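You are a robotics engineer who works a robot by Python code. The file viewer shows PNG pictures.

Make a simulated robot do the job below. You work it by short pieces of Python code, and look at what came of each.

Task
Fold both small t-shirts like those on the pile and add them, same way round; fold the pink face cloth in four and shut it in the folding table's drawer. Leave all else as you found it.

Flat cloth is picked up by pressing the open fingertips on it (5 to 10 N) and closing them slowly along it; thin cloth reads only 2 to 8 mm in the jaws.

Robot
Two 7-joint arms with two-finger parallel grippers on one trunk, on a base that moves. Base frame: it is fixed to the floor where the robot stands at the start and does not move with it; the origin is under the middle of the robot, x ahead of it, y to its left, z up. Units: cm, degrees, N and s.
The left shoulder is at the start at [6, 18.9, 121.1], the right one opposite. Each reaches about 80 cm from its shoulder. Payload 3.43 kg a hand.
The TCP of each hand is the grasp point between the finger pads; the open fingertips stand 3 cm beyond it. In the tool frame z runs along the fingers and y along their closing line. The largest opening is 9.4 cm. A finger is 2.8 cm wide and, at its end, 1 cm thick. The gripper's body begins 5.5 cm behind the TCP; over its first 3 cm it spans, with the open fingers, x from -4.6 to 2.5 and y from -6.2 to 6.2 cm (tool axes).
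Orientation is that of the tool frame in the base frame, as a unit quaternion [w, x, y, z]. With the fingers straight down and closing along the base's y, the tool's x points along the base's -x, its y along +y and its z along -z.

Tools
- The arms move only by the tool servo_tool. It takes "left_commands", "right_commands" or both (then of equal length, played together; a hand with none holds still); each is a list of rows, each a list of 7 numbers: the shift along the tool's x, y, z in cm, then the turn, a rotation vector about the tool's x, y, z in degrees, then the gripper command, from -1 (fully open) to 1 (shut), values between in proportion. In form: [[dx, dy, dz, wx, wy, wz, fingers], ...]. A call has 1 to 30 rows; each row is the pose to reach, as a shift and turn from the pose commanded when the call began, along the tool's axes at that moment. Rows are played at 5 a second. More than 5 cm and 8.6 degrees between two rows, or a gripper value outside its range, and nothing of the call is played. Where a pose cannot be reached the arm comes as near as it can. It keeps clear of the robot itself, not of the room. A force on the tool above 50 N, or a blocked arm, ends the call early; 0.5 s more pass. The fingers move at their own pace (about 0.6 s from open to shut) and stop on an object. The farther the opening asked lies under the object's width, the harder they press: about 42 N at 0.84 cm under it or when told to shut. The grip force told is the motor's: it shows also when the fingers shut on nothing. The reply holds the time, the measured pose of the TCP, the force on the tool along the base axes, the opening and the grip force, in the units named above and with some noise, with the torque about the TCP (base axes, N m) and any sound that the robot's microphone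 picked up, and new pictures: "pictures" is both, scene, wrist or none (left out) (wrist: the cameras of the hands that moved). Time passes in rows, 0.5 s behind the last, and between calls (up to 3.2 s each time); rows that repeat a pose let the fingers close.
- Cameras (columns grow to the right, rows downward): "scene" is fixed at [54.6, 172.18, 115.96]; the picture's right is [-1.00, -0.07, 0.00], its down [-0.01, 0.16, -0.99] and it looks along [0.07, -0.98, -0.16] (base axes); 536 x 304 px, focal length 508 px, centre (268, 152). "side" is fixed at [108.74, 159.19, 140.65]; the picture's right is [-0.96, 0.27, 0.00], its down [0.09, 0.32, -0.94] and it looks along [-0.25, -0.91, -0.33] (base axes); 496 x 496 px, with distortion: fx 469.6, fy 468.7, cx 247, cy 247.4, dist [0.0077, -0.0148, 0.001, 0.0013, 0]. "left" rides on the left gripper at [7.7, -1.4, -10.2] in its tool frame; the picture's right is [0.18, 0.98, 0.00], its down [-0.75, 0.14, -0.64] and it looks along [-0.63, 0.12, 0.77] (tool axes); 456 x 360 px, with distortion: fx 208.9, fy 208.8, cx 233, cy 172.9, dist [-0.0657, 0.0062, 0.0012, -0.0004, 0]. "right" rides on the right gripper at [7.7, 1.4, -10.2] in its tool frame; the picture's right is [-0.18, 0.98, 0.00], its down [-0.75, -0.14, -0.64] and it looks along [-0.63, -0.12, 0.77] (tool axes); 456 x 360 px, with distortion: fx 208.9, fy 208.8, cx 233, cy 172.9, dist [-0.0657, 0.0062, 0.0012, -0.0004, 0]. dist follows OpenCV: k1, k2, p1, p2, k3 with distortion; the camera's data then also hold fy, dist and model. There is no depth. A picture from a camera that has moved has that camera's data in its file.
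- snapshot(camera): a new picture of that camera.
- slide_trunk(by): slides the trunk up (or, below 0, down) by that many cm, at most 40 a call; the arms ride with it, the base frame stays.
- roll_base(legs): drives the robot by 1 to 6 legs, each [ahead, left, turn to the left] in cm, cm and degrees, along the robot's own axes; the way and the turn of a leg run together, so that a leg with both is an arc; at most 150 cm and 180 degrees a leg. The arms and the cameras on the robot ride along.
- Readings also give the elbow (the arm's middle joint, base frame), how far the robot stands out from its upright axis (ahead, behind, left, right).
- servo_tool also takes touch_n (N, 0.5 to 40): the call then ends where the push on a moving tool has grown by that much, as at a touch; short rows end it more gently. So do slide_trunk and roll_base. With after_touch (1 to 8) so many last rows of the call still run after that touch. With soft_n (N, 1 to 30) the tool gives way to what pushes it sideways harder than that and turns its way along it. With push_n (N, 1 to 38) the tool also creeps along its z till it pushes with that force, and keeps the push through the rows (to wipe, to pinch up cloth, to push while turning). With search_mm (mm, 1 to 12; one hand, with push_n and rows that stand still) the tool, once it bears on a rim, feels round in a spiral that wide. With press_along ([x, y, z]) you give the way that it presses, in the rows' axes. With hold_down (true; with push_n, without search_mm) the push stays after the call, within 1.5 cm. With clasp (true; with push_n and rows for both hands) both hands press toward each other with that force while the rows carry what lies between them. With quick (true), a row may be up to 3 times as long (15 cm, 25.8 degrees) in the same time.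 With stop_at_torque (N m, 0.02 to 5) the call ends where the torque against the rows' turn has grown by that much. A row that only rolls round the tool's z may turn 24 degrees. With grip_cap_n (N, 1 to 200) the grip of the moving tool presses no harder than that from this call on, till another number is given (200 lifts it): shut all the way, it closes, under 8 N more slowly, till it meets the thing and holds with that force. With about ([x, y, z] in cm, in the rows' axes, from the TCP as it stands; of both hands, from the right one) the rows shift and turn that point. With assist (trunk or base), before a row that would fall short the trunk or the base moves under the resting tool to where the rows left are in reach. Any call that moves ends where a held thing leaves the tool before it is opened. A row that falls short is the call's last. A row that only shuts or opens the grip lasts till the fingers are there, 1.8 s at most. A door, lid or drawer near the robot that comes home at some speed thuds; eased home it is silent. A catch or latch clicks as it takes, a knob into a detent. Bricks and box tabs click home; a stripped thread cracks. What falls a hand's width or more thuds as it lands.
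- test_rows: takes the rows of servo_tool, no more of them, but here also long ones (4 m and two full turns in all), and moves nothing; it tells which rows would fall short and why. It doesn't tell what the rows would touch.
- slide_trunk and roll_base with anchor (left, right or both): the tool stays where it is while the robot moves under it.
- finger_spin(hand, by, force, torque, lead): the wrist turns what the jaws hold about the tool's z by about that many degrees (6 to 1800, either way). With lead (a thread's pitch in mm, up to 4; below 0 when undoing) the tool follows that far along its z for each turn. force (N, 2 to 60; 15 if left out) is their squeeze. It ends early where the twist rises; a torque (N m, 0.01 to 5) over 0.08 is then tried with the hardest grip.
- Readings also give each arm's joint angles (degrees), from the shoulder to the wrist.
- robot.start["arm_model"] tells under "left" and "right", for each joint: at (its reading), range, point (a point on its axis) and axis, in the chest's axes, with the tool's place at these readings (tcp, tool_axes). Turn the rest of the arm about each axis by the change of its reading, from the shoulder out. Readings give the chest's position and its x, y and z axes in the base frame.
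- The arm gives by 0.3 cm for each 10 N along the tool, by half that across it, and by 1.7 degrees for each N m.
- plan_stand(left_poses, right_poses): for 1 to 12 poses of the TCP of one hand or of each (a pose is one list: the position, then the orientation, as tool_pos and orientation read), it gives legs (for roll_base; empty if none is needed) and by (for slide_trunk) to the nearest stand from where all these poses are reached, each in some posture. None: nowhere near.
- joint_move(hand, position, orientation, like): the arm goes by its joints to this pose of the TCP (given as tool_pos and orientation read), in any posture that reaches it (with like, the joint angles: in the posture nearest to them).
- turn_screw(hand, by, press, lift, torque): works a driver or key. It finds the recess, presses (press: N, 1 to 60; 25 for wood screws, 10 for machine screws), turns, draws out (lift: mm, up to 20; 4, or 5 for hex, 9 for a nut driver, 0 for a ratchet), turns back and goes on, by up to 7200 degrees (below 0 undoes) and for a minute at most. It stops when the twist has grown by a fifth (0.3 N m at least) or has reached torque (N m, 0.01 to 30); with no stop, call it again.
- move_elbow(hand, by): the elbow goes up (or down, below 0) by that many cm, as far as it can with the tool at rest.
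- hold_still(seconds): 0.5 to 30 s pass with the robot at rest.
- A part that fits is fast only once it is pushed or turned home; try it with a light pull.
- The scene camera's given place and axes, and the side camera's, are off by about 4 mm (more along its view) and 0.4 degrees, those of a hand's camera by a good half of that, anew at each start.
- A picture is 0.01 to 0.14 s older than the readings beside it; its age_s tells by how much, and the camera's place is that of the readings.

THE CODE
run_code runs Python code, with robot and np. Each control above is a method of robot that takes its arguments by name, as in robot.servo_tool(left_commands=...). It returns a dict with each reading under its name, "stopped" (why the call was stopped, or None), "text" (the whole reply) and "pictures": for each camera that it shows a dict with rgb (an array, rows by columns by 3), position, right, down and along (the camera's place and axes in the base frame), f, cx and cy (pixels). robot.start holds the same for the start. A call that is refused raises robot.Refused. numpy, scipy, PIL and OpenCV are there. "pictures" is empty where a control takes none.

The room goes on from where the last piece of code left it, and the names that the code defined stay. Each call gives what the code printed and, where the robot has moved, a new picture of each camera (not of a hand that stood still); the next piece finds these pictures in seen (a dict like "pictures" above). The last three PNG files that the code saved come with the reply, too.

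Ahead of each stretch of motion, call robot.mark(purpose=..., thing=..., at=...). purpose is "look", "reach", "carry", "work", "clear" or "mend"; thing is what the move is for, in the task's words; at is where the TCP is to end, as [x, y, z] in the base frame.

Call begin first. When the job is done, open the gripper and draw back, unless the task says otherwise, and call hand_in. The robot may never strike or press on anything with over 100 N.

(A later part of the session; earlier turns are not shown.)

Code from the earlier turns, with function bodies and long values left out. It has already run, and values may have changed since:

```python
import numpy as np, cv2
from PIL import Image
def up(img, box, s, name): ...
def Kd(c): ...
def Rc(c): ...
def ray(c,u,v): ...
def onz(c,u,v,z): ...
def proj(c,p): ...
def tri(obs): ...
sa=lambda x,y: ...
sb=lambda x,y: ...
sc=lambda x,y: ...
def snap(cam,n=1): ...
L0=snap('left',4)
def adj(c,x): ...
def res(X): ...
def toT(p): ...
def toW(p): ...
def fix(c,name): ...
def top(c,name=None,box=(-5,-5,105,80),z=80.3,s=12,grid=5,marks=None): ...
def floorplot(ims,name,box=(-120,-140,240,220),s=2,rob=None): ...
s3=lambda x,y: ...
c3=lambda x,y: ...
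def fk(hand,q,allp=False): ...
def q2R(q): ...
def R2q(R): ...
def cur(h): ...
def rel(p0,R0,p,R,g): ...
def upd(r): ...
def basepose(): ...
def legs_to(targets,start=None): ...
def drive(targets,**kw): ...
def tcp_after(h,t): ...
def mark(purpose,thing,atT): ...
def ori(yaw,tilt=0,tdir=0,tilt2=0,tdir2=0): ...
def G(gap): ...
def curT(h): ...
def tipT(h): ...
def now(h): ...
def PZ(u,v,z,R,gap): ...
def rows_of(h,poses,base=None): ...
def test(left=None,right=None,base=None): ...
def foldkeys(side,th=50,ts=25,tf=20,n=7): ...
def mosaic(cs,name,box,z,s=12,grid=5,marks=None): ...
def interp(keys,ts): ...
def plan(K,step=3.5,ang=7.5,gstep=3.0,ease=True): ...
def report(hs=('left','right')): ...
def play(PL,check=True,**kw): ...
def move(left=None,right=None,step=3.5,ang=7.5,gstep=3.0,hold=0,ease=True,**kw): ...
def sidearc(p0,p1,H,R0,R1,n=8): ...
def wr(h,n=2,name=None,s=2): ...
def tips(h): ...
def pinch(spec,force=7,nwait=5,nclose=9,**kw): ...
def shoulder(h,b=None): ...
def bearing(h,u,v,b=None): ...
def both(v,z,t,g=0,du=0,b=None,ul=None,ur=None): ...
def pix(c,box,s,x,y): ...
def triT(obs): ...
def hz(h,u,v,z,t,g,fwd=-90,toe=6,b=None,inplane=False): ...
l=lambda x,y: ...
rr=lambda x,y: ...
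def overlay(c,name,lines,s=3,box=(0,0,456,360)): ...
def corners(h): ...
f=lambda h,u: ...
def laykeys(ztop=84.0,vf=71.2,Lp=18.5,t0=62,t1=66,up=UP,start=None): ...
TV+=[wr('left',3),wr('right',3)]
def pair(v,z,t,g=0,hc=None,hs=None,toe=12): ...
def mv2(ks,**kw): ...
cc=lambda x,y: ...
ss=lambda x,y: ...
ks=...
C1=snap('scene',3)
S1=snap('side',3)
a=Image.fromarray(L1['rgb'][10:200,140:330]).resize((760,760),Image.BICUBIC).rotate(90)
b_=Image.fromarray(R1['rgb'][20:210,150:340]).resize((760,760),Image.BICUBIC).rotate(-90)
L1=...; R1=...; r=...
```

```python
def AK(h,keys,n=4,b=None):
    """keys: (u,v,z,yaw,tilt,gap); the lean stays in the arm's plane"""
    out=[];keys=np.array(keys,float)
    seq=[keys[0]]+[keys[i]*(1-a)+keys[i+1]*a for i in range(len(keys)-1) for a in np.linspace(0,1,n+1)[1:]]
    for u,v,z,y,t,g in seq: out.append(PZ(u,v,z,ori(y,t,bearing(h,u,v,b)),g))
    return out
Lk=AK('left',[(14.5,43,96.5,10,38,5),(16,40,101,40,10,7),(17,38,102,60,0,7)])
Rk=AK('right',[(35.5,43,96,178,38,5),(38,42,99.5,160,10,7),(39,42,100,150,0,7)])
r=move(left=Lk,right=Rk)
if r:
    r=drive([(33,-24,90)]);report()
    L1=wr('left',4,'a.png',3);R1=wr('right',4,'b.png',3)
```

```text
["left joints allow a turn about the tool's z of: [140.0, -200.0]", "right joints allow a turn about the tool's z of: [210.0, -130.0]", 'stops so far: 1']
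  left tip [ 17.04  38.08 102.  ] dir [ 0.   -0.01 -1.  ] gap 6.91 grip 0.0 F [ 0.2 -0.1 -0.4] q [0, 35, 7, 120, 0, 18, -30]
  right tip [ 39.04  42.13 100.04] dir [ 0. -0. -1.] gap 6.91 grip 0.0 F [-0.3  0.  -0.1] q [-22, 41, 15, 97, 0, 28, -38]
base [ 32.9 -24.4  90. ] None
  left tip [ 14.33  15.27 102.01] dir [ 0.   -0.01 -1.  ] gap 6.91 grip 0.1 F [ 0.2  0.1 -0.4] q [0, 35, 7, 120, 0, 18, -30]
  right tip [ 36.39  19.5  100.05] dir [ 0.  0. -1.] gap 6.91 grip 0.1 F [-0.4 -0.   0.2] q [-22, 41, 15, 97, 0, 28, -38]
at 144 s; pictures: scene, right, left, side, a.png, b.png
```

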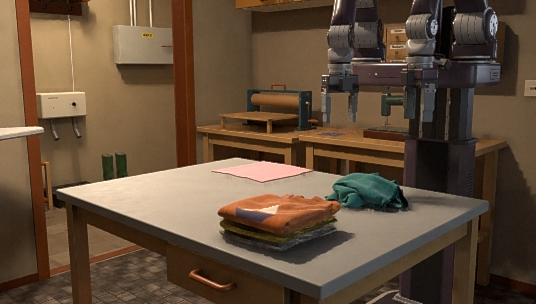

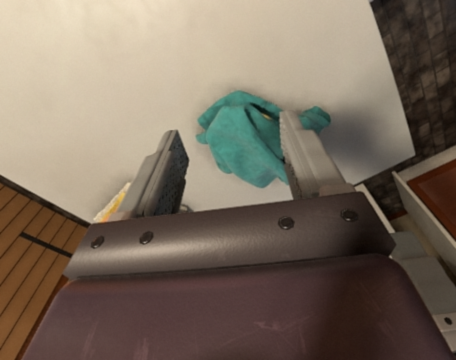

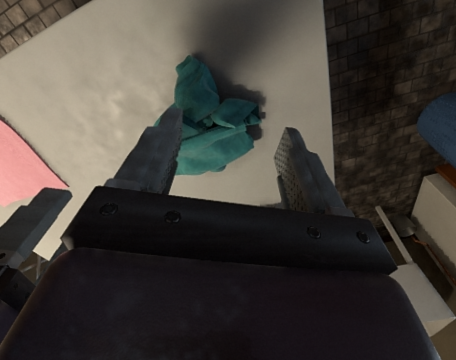

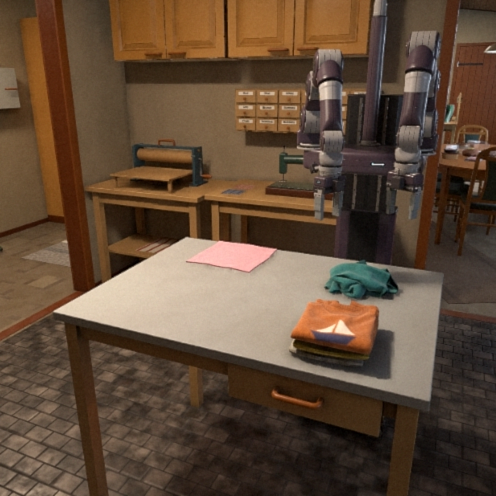

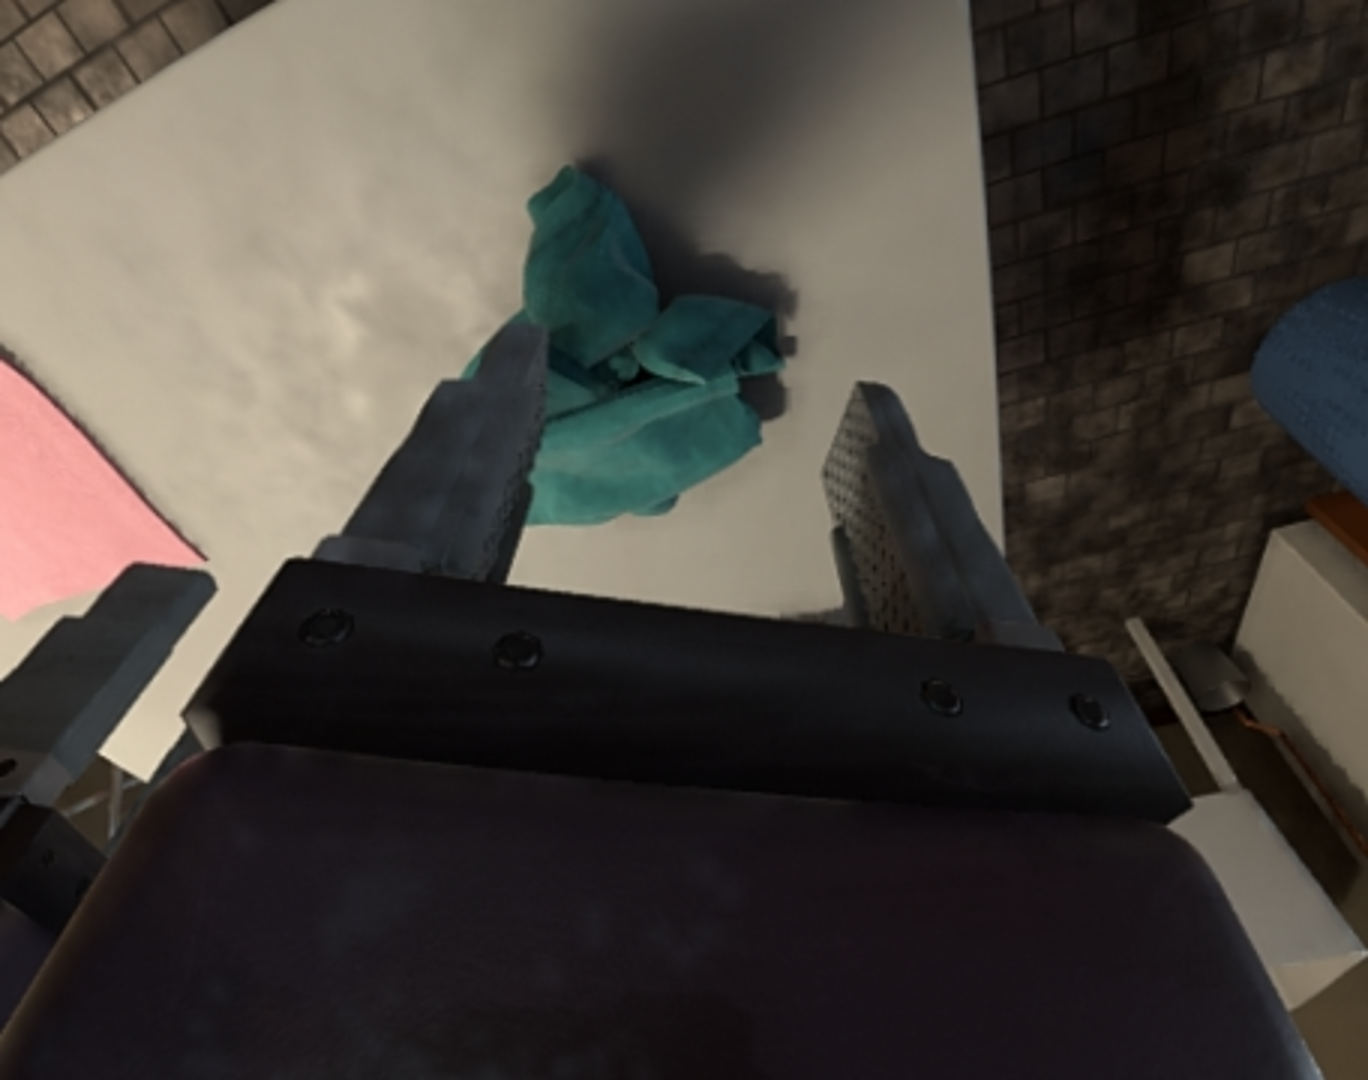

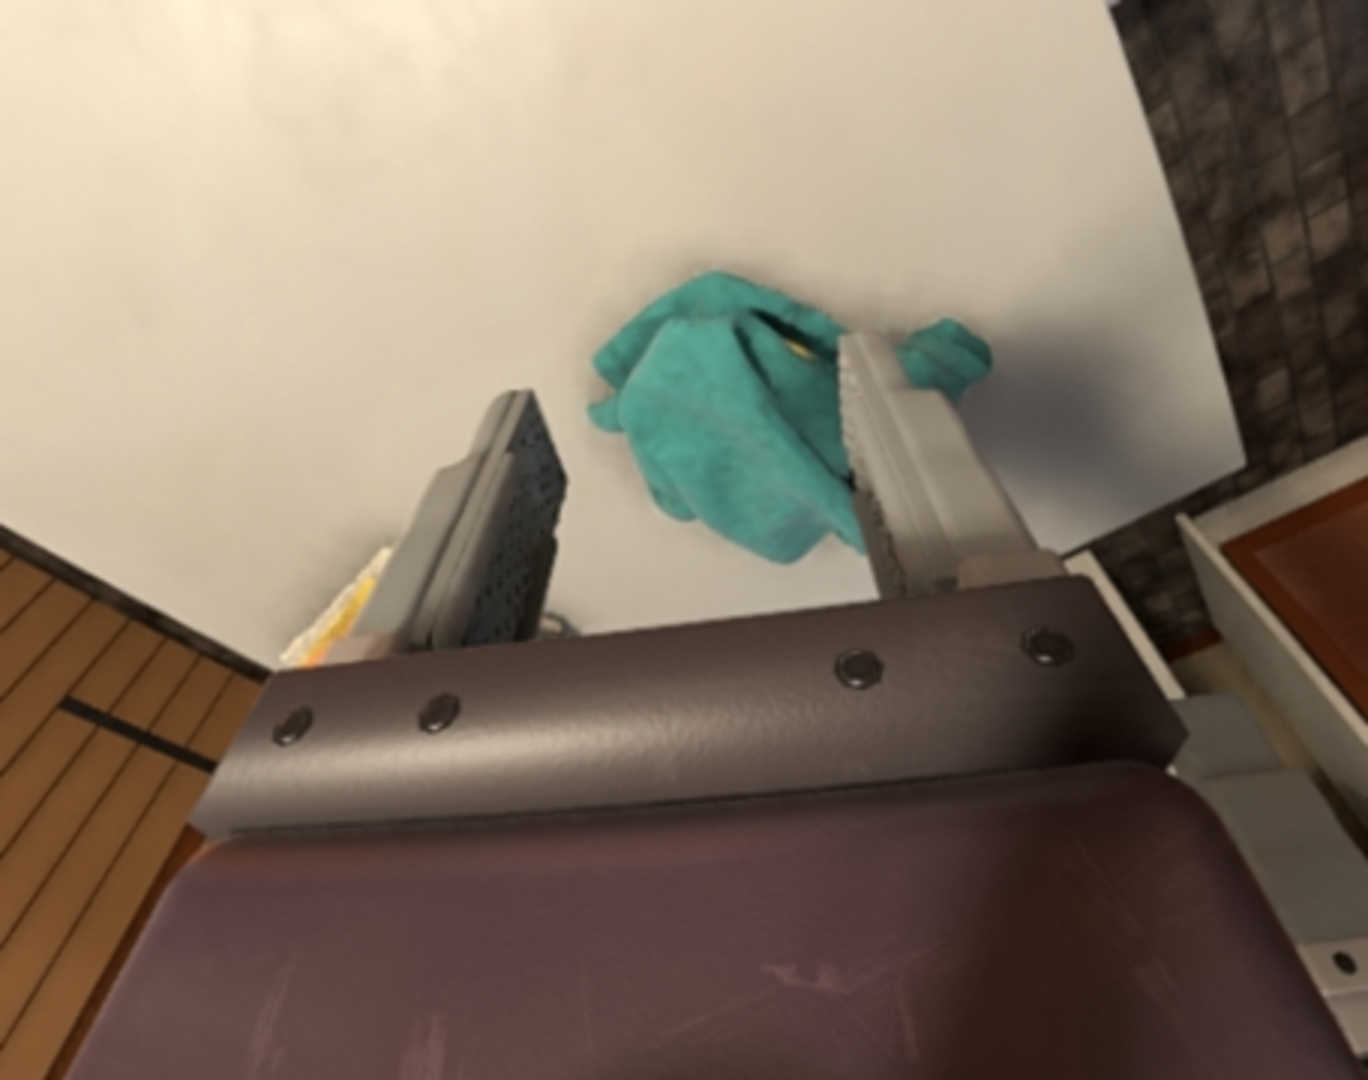

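```python
def enh(img,box,s,name=None,rot=0,gamma=0.7,clip=2.5):
    x0,y0,x1,y1=box;a=img[y0:y1,x0:x1]
    a=np.array(Image.fromarray(a).resize(((x1-x0)*s,(y1-y0)*s),Image.LANCZOS))
    lab=cv2.cvtColor((255*(a/255.)**gamma).astype(np.uint8),cv2.COLOR_RGB2LAB)
    lab[...,0]=cv2.createCLAHE(clip,(4,4)).apply(lab[...,0]);a=cv2.cvtColor(lab,cv2.COLOR_LAB2RGB)
    im=Image.fromarray(a).rotate(rot,expand=True)
    if name: im.save(name)
    return im
L1=snap('left',16);R1=snap('right',16);S1=snap('side',12)
enh(L1['rgb'],(150,45,275,185),8,'a.png');enh(R1['rgb'],(190,80,340,195),8,'b.png');enh(S1['rgb'],(315,250,410,305),13,'c.png')
```

```text
at 144 s; pictures: a.png, b.png, c.png
```

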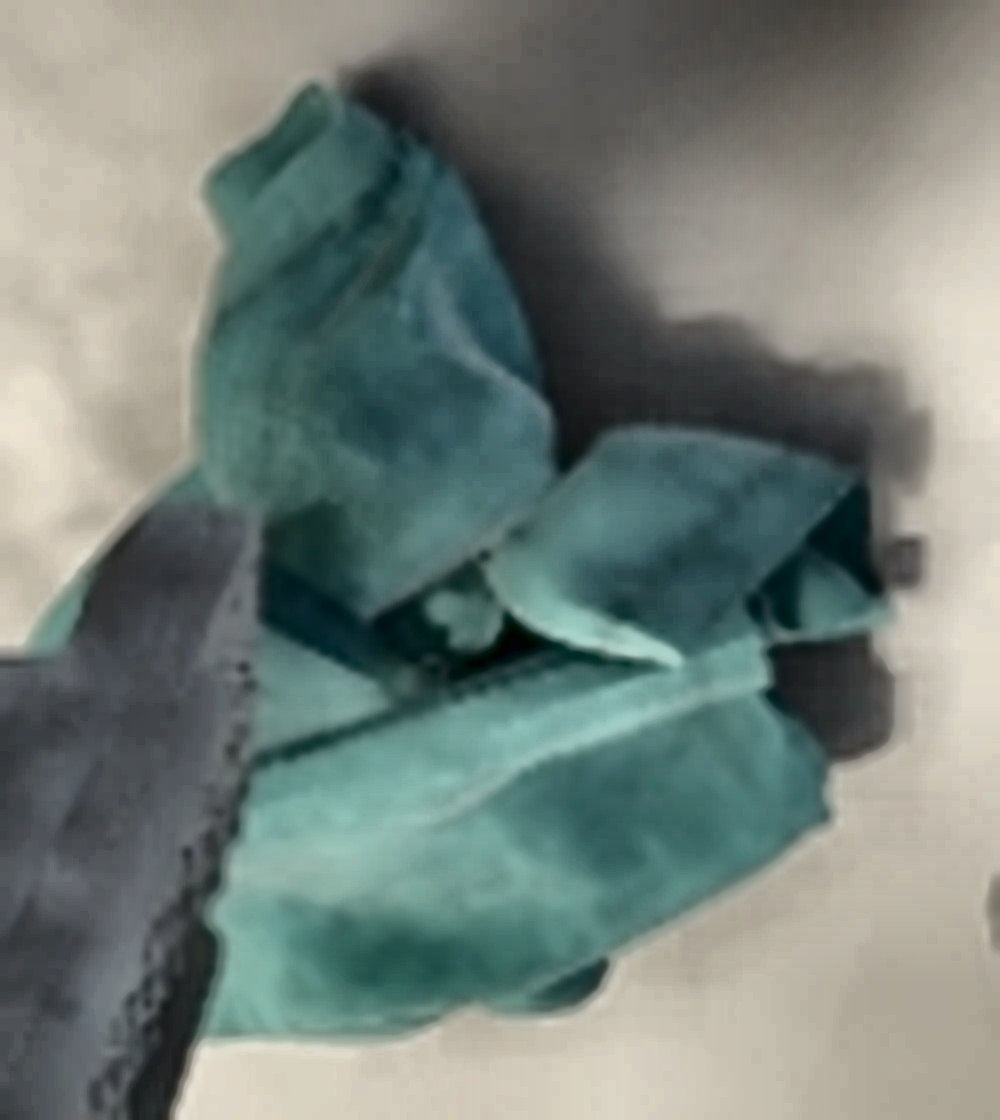

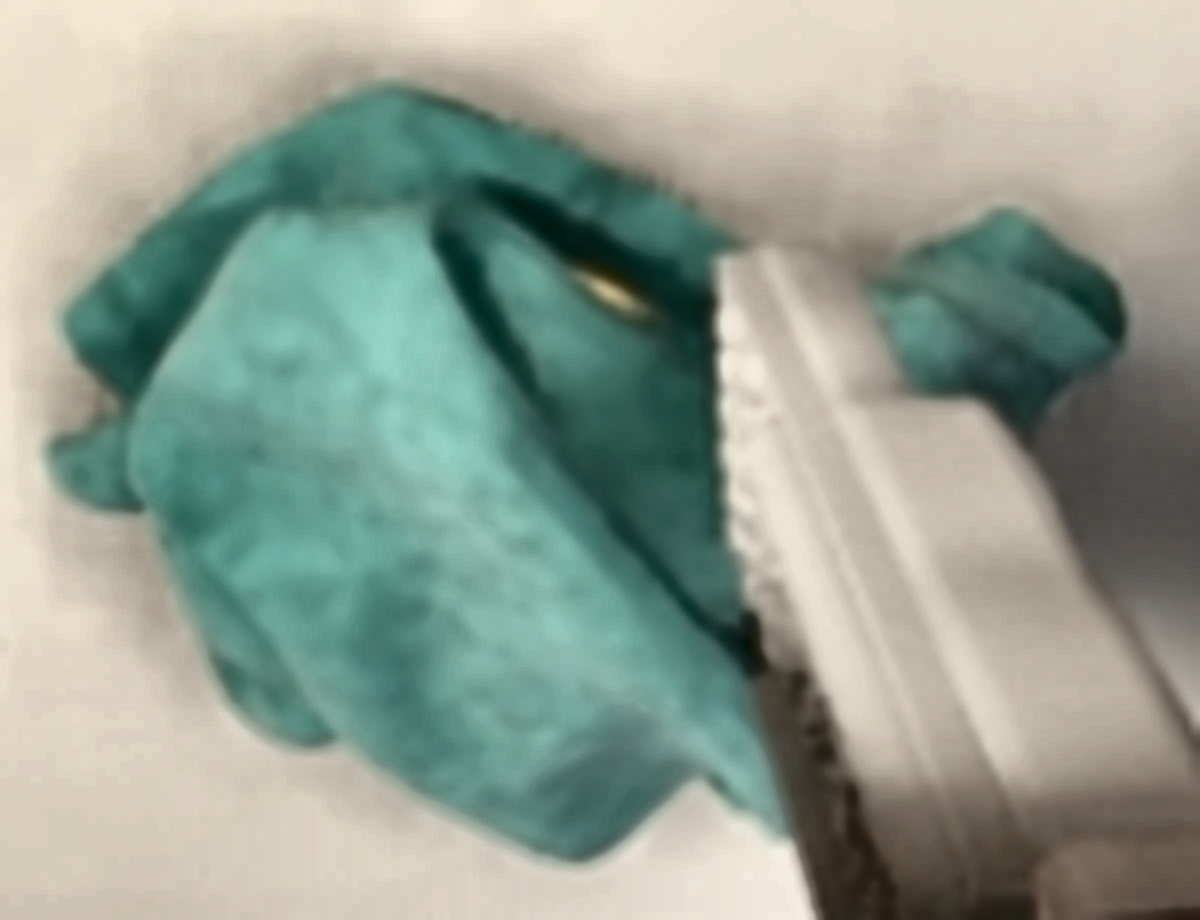

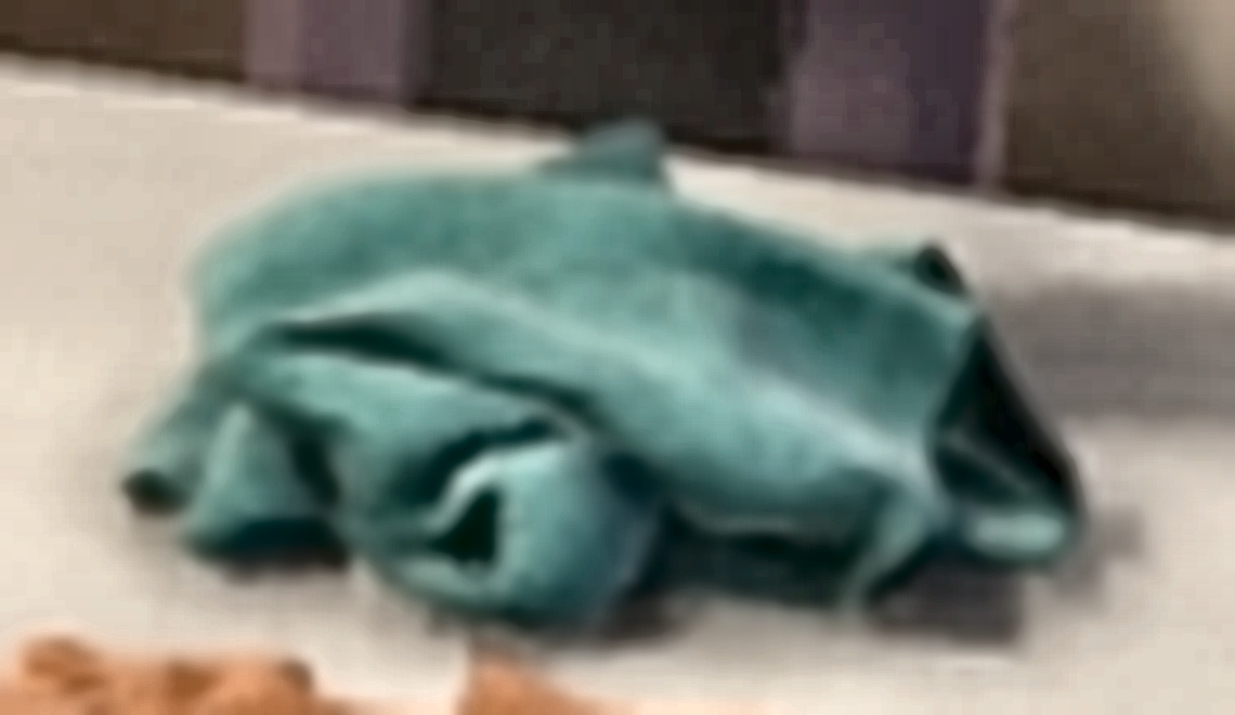

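```python
Ss1=fix(S1,'side')
l=lambda x,y:pix(L1,(150,45),8,x,y);rr=lambda x,y:pix(R1,(190,80),8,x,y);ss=lambda x,y:pix(Ss1,(315,250),13,x,y)
for k,o in {'A tip1':[l(318,82),rr(1122,335)],'A tip2':[l(203,185),rr(1005,210)],'B tip':[rr(65,325),ss(130,480)],'hem c':[l(828,815),rr(580,860),ss(940,505)],'hem 2':[l(768,660),ss(975,320)],'hem 3':[l(885,612),ss(1060,530)]}.items(): print(k,triT(o))
print(toT(onz(R1,190+390/8,80+85/8,80.6)),toT(onz(R1,190+620/8,80+180/8,80.6)))
r=move(left=[PZ(18,12,94,ori(50),7),PZ(20,11.5,90,ori(40),7)],right=[PZ(38,23,93,ori(165),7),PZ(37.5,24,90,ori(175),7)])
L1=snap('left',10);R1=snap('right',10)
enh(L1['rgb'],(100,10,380,215),5,'a.png');enh(R1['rgb'],(110,20,390,215),5,'b.png')
```

```text
A tip1 (array([19.7, 11.7, 80.7]), np.float64(1.8))
A tip2 (array([23.1, 12.5, 79.4]), np.float64(0.5))
B tip (array([33.7, 29. , 80.8]), np.float64(2.5))
hem c (array([15.2, 28.7, 82.9]), np.float64(3.0))
hem 2 (array([14.9, 23.1, 85.8]), np.float64(0.0))
hem 3 (array([12.5, 24.9, 81.6]), np.float64(0.6))
[33.52501484 20.77887001 80.6       ] [29.1133579  18.42187909 80.6       ]
["left joints allow a turn about the tool's z of: [290.0, -360.0]", "right joints allow a turn about the tool's z of: [230.0, -100.0]", 'stops so far: 1']
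  left tip [19.97 11.53 89.97] dir [ 0. -0. -1.] gap 6.91 grip 0.1 F [ 0.2  0.1 -0.1] q [-11, 50, 17, 114, 0, -2, -39]
  right tip [37.5  23.99 89.95] dir [ 0.  0. -1.] gap 6.91 grip 0.1 F [-0.2 -0.2  0.4] q [-19, 60, 14, 80, 0, 25, -66]
at 147 s; pictures: scene, right, left, side, a.png, b.png
```

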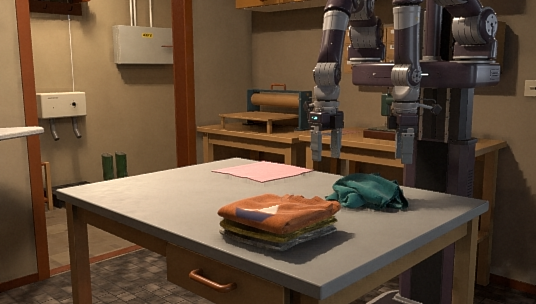

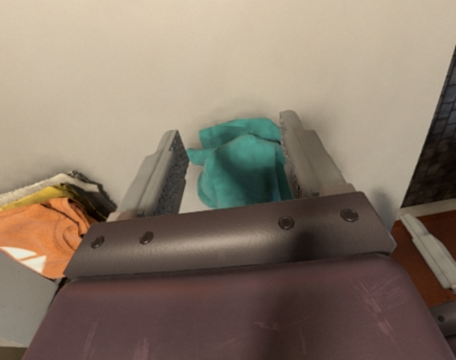

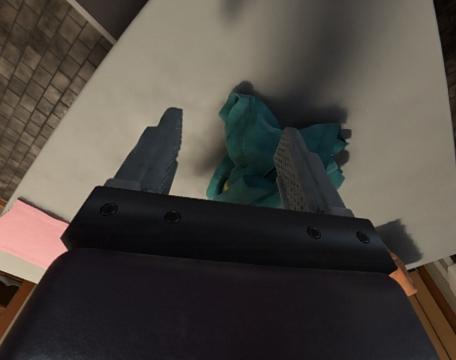

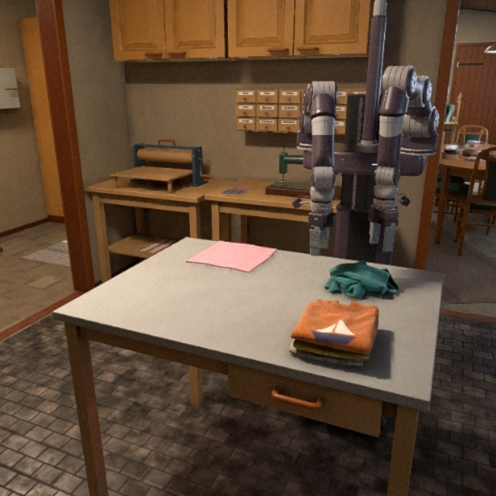

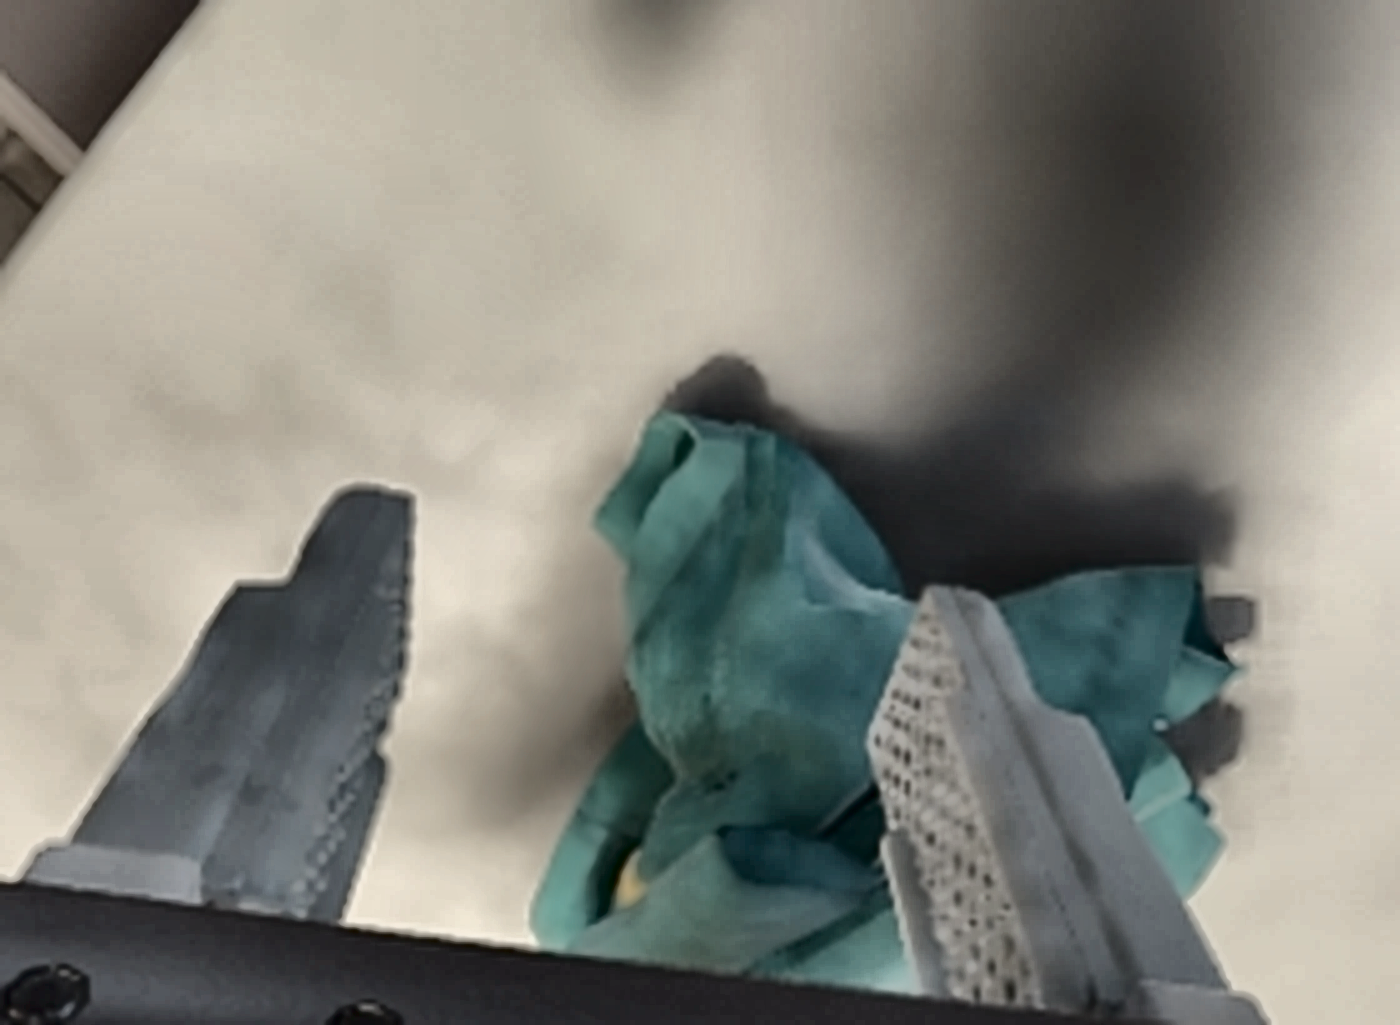

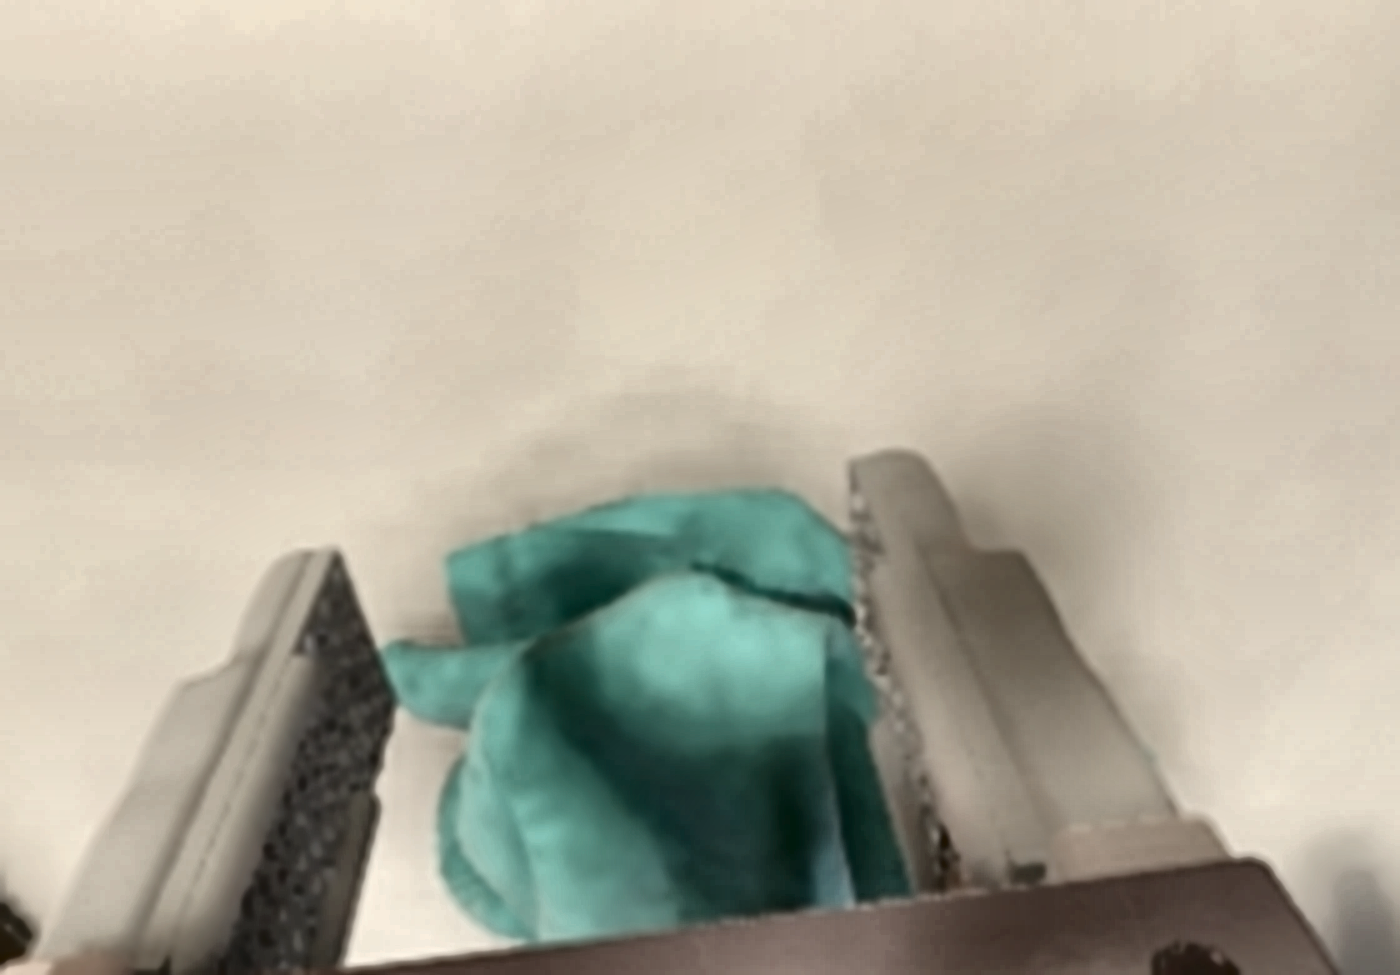

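```python
L1=snap('left',20)
enh(L1['rgb'],(200,80,300,205),10,'a.png',gamma=0.55,clip=3.5)
mosaic([L1,R1],'b.png',(12,6,40,36),81.3,s=25)
```

```text
at 147 s; pictures: a.png, b.png
```

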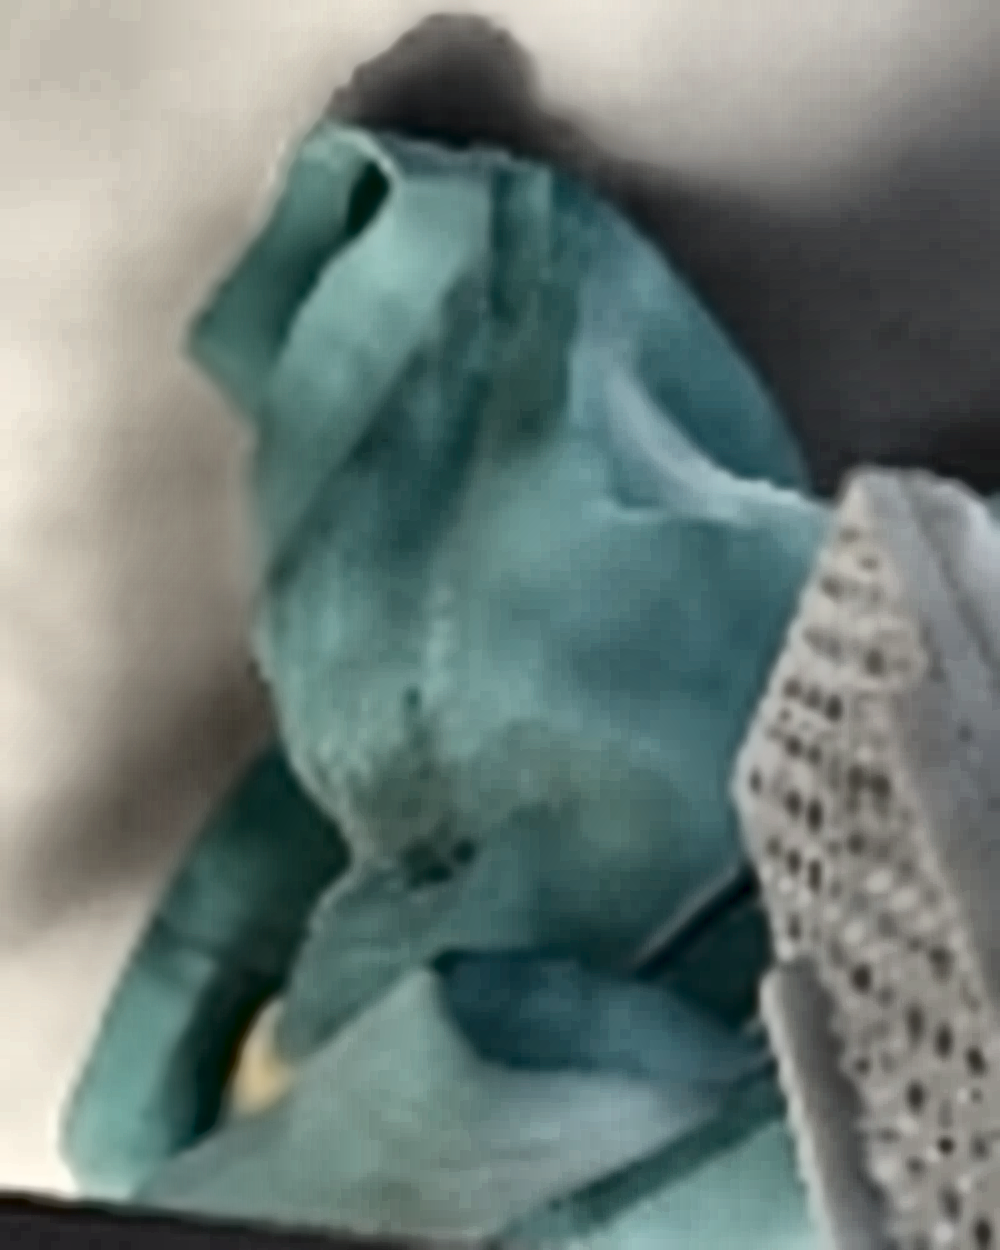

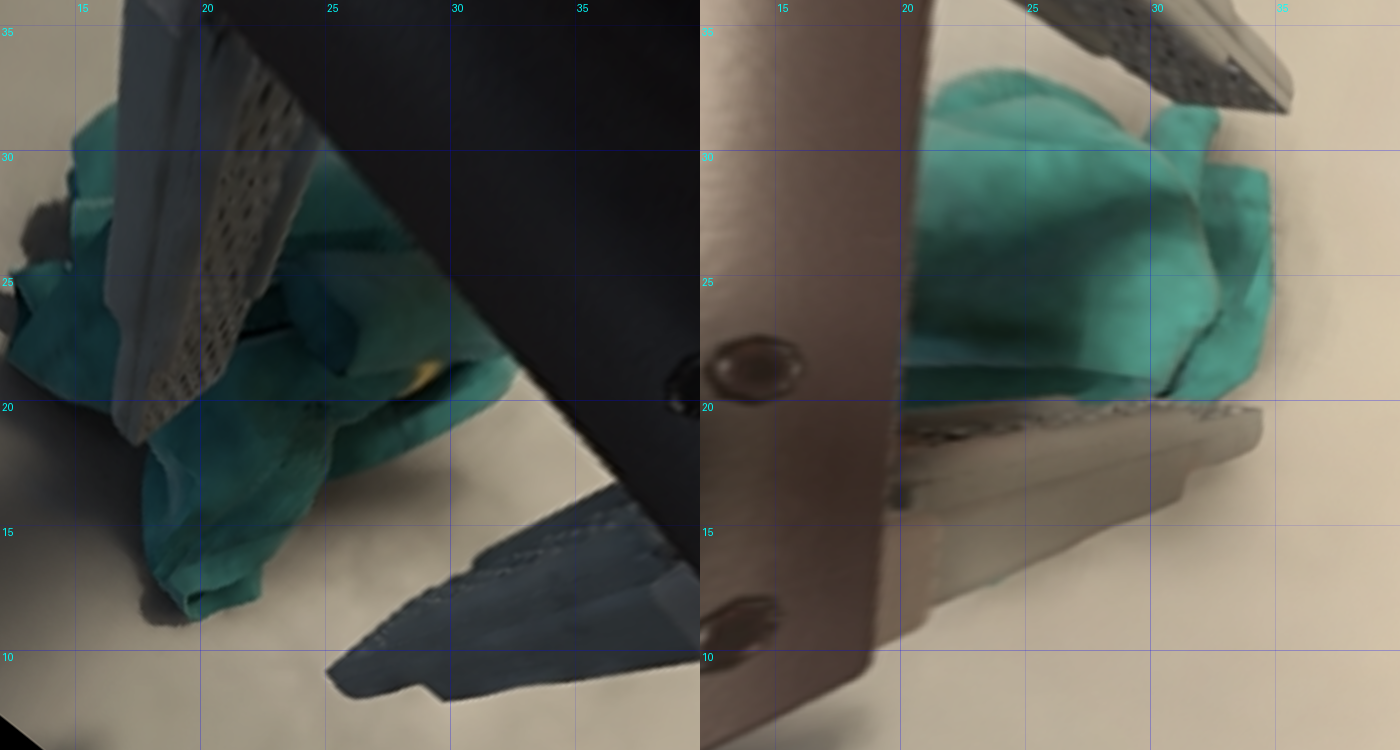

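```python
mark('reach','teal t-shirt',[28.6,19.5,83.3])
Rt=ori(207)
r=move(left=[PZ(15,11,92,ori(25),6),PZ(11,11,93,ori(15),5)],right=[PZ(34,19,89,ori(195),4),PZ(30.0,16.6,84,Rt,2.6)])
L1=snap('left',8);R1=snap('right',10)
enh(R1['rgb'],(110,20,390,215),5,'a.png');mosaic([L1,R1],'b.png',(17,9,39,31),80.7,s=32,marks=tips('right'))
```

```text
["left joints allow a turn about the tool's z of: [250.0, -360.0]", "right joints allow a turn about the tool's z of: [250.0, -80.0]", 'stops so far: 1']
  left tip [10.88 10.95 93.  ] dir [ 0.  0. -1.] gap 4.9 grip 0.1 F [ 0.4 -0.  -0.3] q [6, 44, 18, 119, -2, -2, -80]
  right tip [29.95 16.53 84.03] dir [ 0.  0. -1.] gap 2.59 grip 0.0 F [-0.5 -0.2  0.2] q [-32, 65, 19, 80, 0, 16, -85]
at 149 s; pictures: scene, right, left, side, a.png, b.png
```

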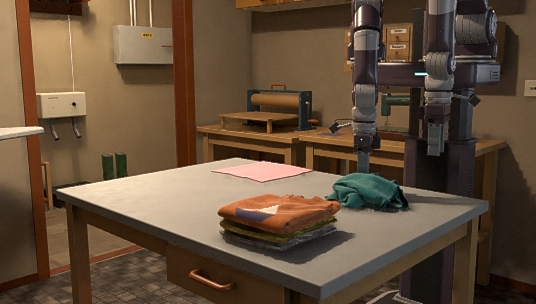

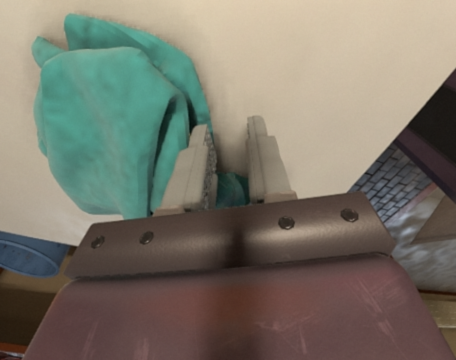

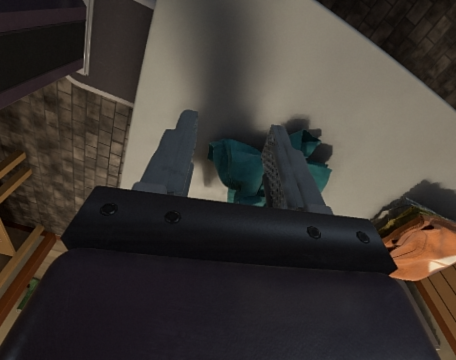

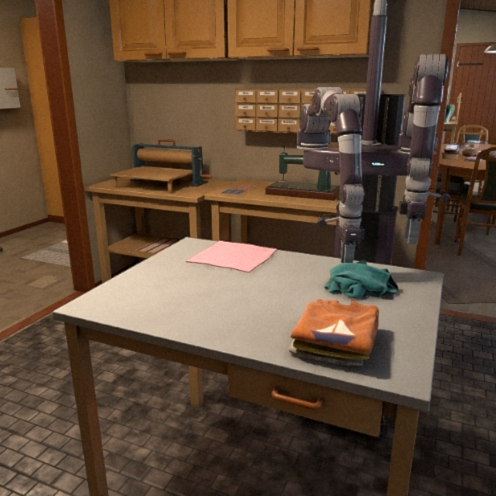

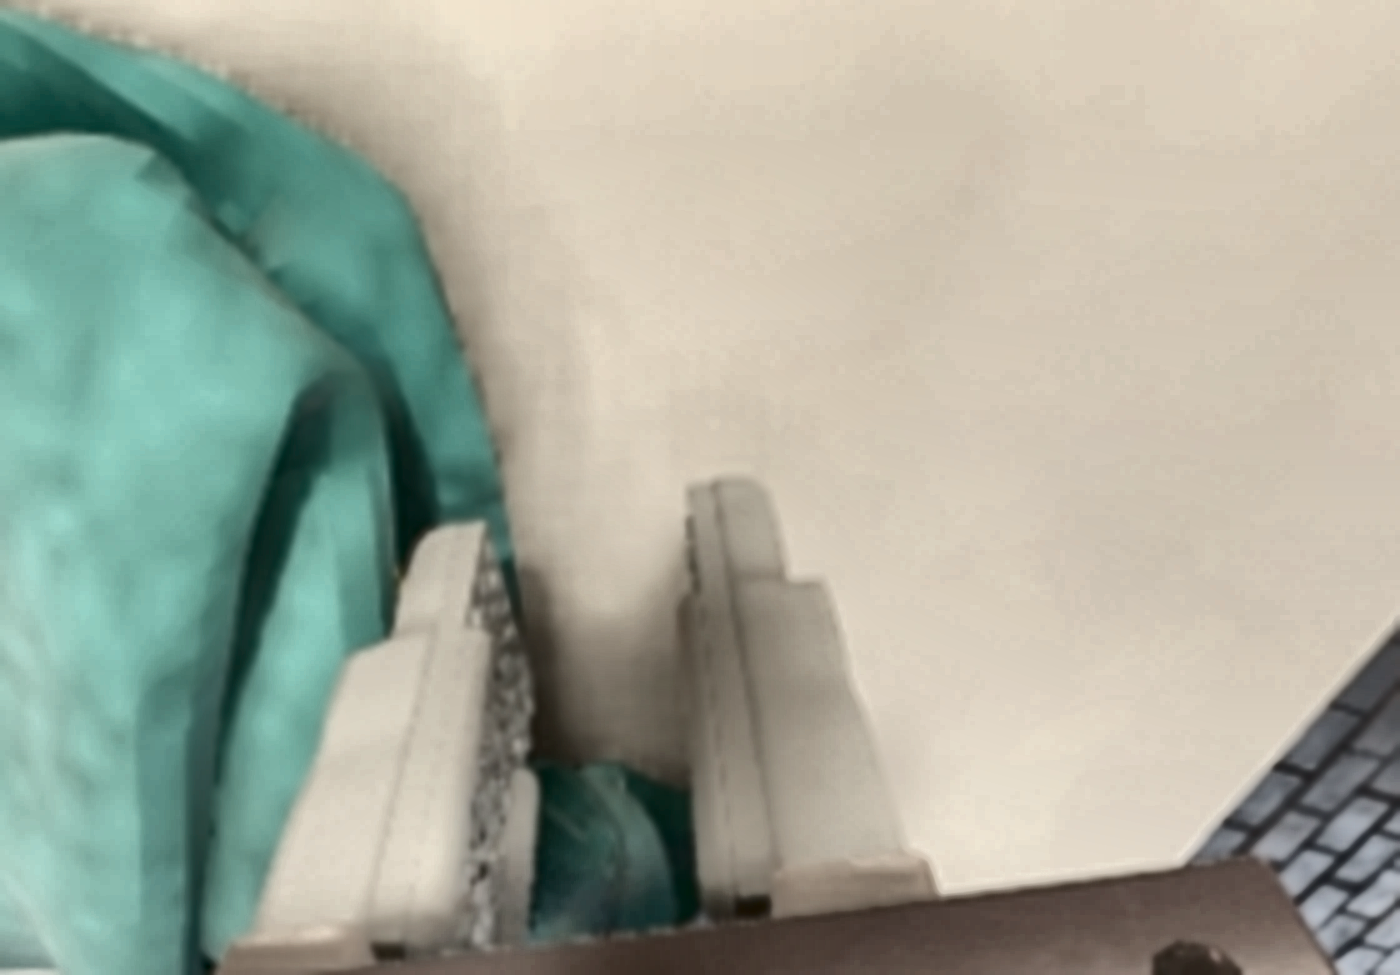

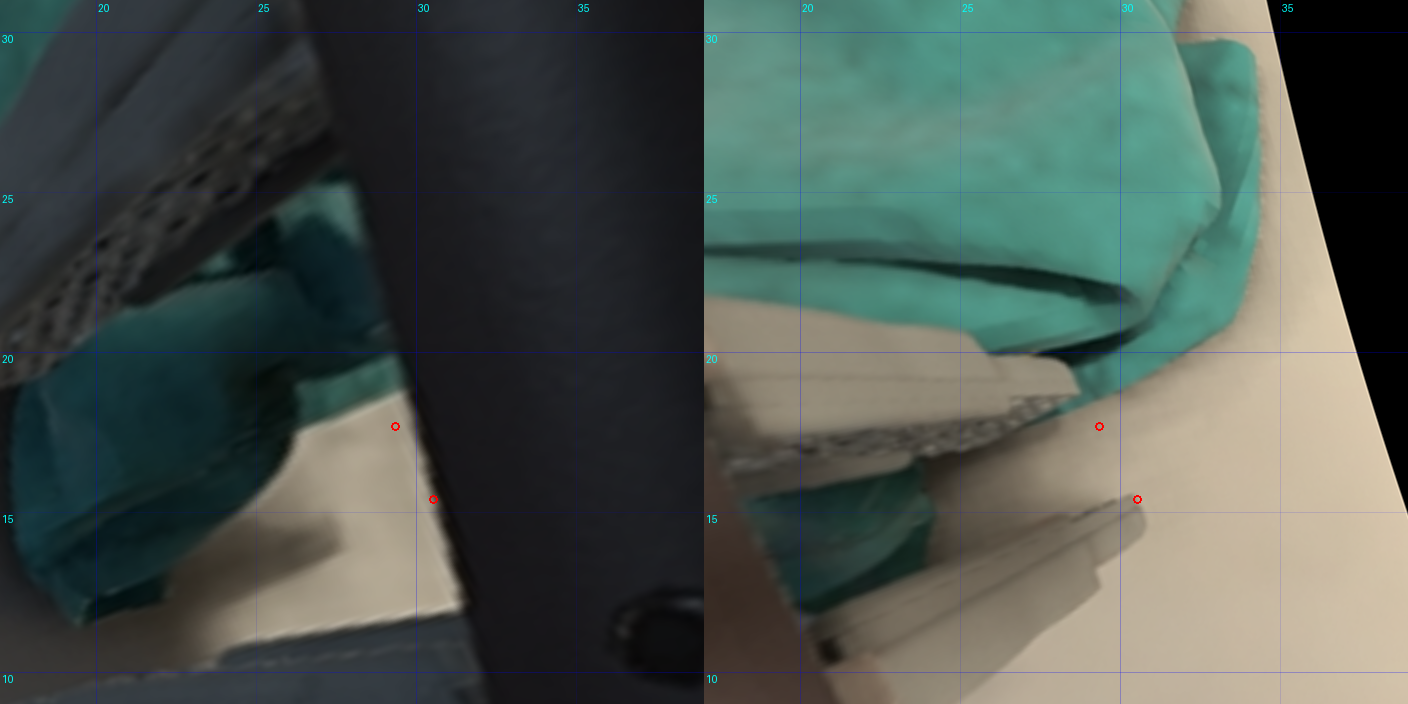

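```python
Rt=ori(205)
r=move(right=[PZ(29.7,17.0,81.3,Rt,3.2),PZ(28.55,19.4,81.1,Rt,3.2)],step=1.2)
R1=snap('right',6);enh(R1['rgb'],(110,20,390,215),5,'a.png')
r=pinch({'right':([28.55,19.4,80.7],-65,0.4)},force=7,nwait=4,nclose=7)
R1=snap('right',6);enh(R1['rgb'],(110,20,390,215),5,'b.png')
```

```text
["right joints allow a turn about the tool's z of: [250.0, -90.0]", 'stops so far: 1']
  right tip [28.5 19.4 81.1] dir [ 0. -0. -1.] gap 3.2 grip 0.0 F [ 0.1 -0.6  0.3] q [-32, 75, 14, 68, 0, 22, -83]
["right joints allow a turn about the tool's z of: [250.0, -90.0]", 'stops so far: 1']
  right tip [28.65 19.15 79.97] dir [-0.01  0.01 -1.  ] gap 0.42 grip 5.7 F [-1.6  0.4  6.8] q [-32, 77, 15, 67, 0, 20, -84]
at 158 s; pictures: scene, right, side, a.png, b.png
```

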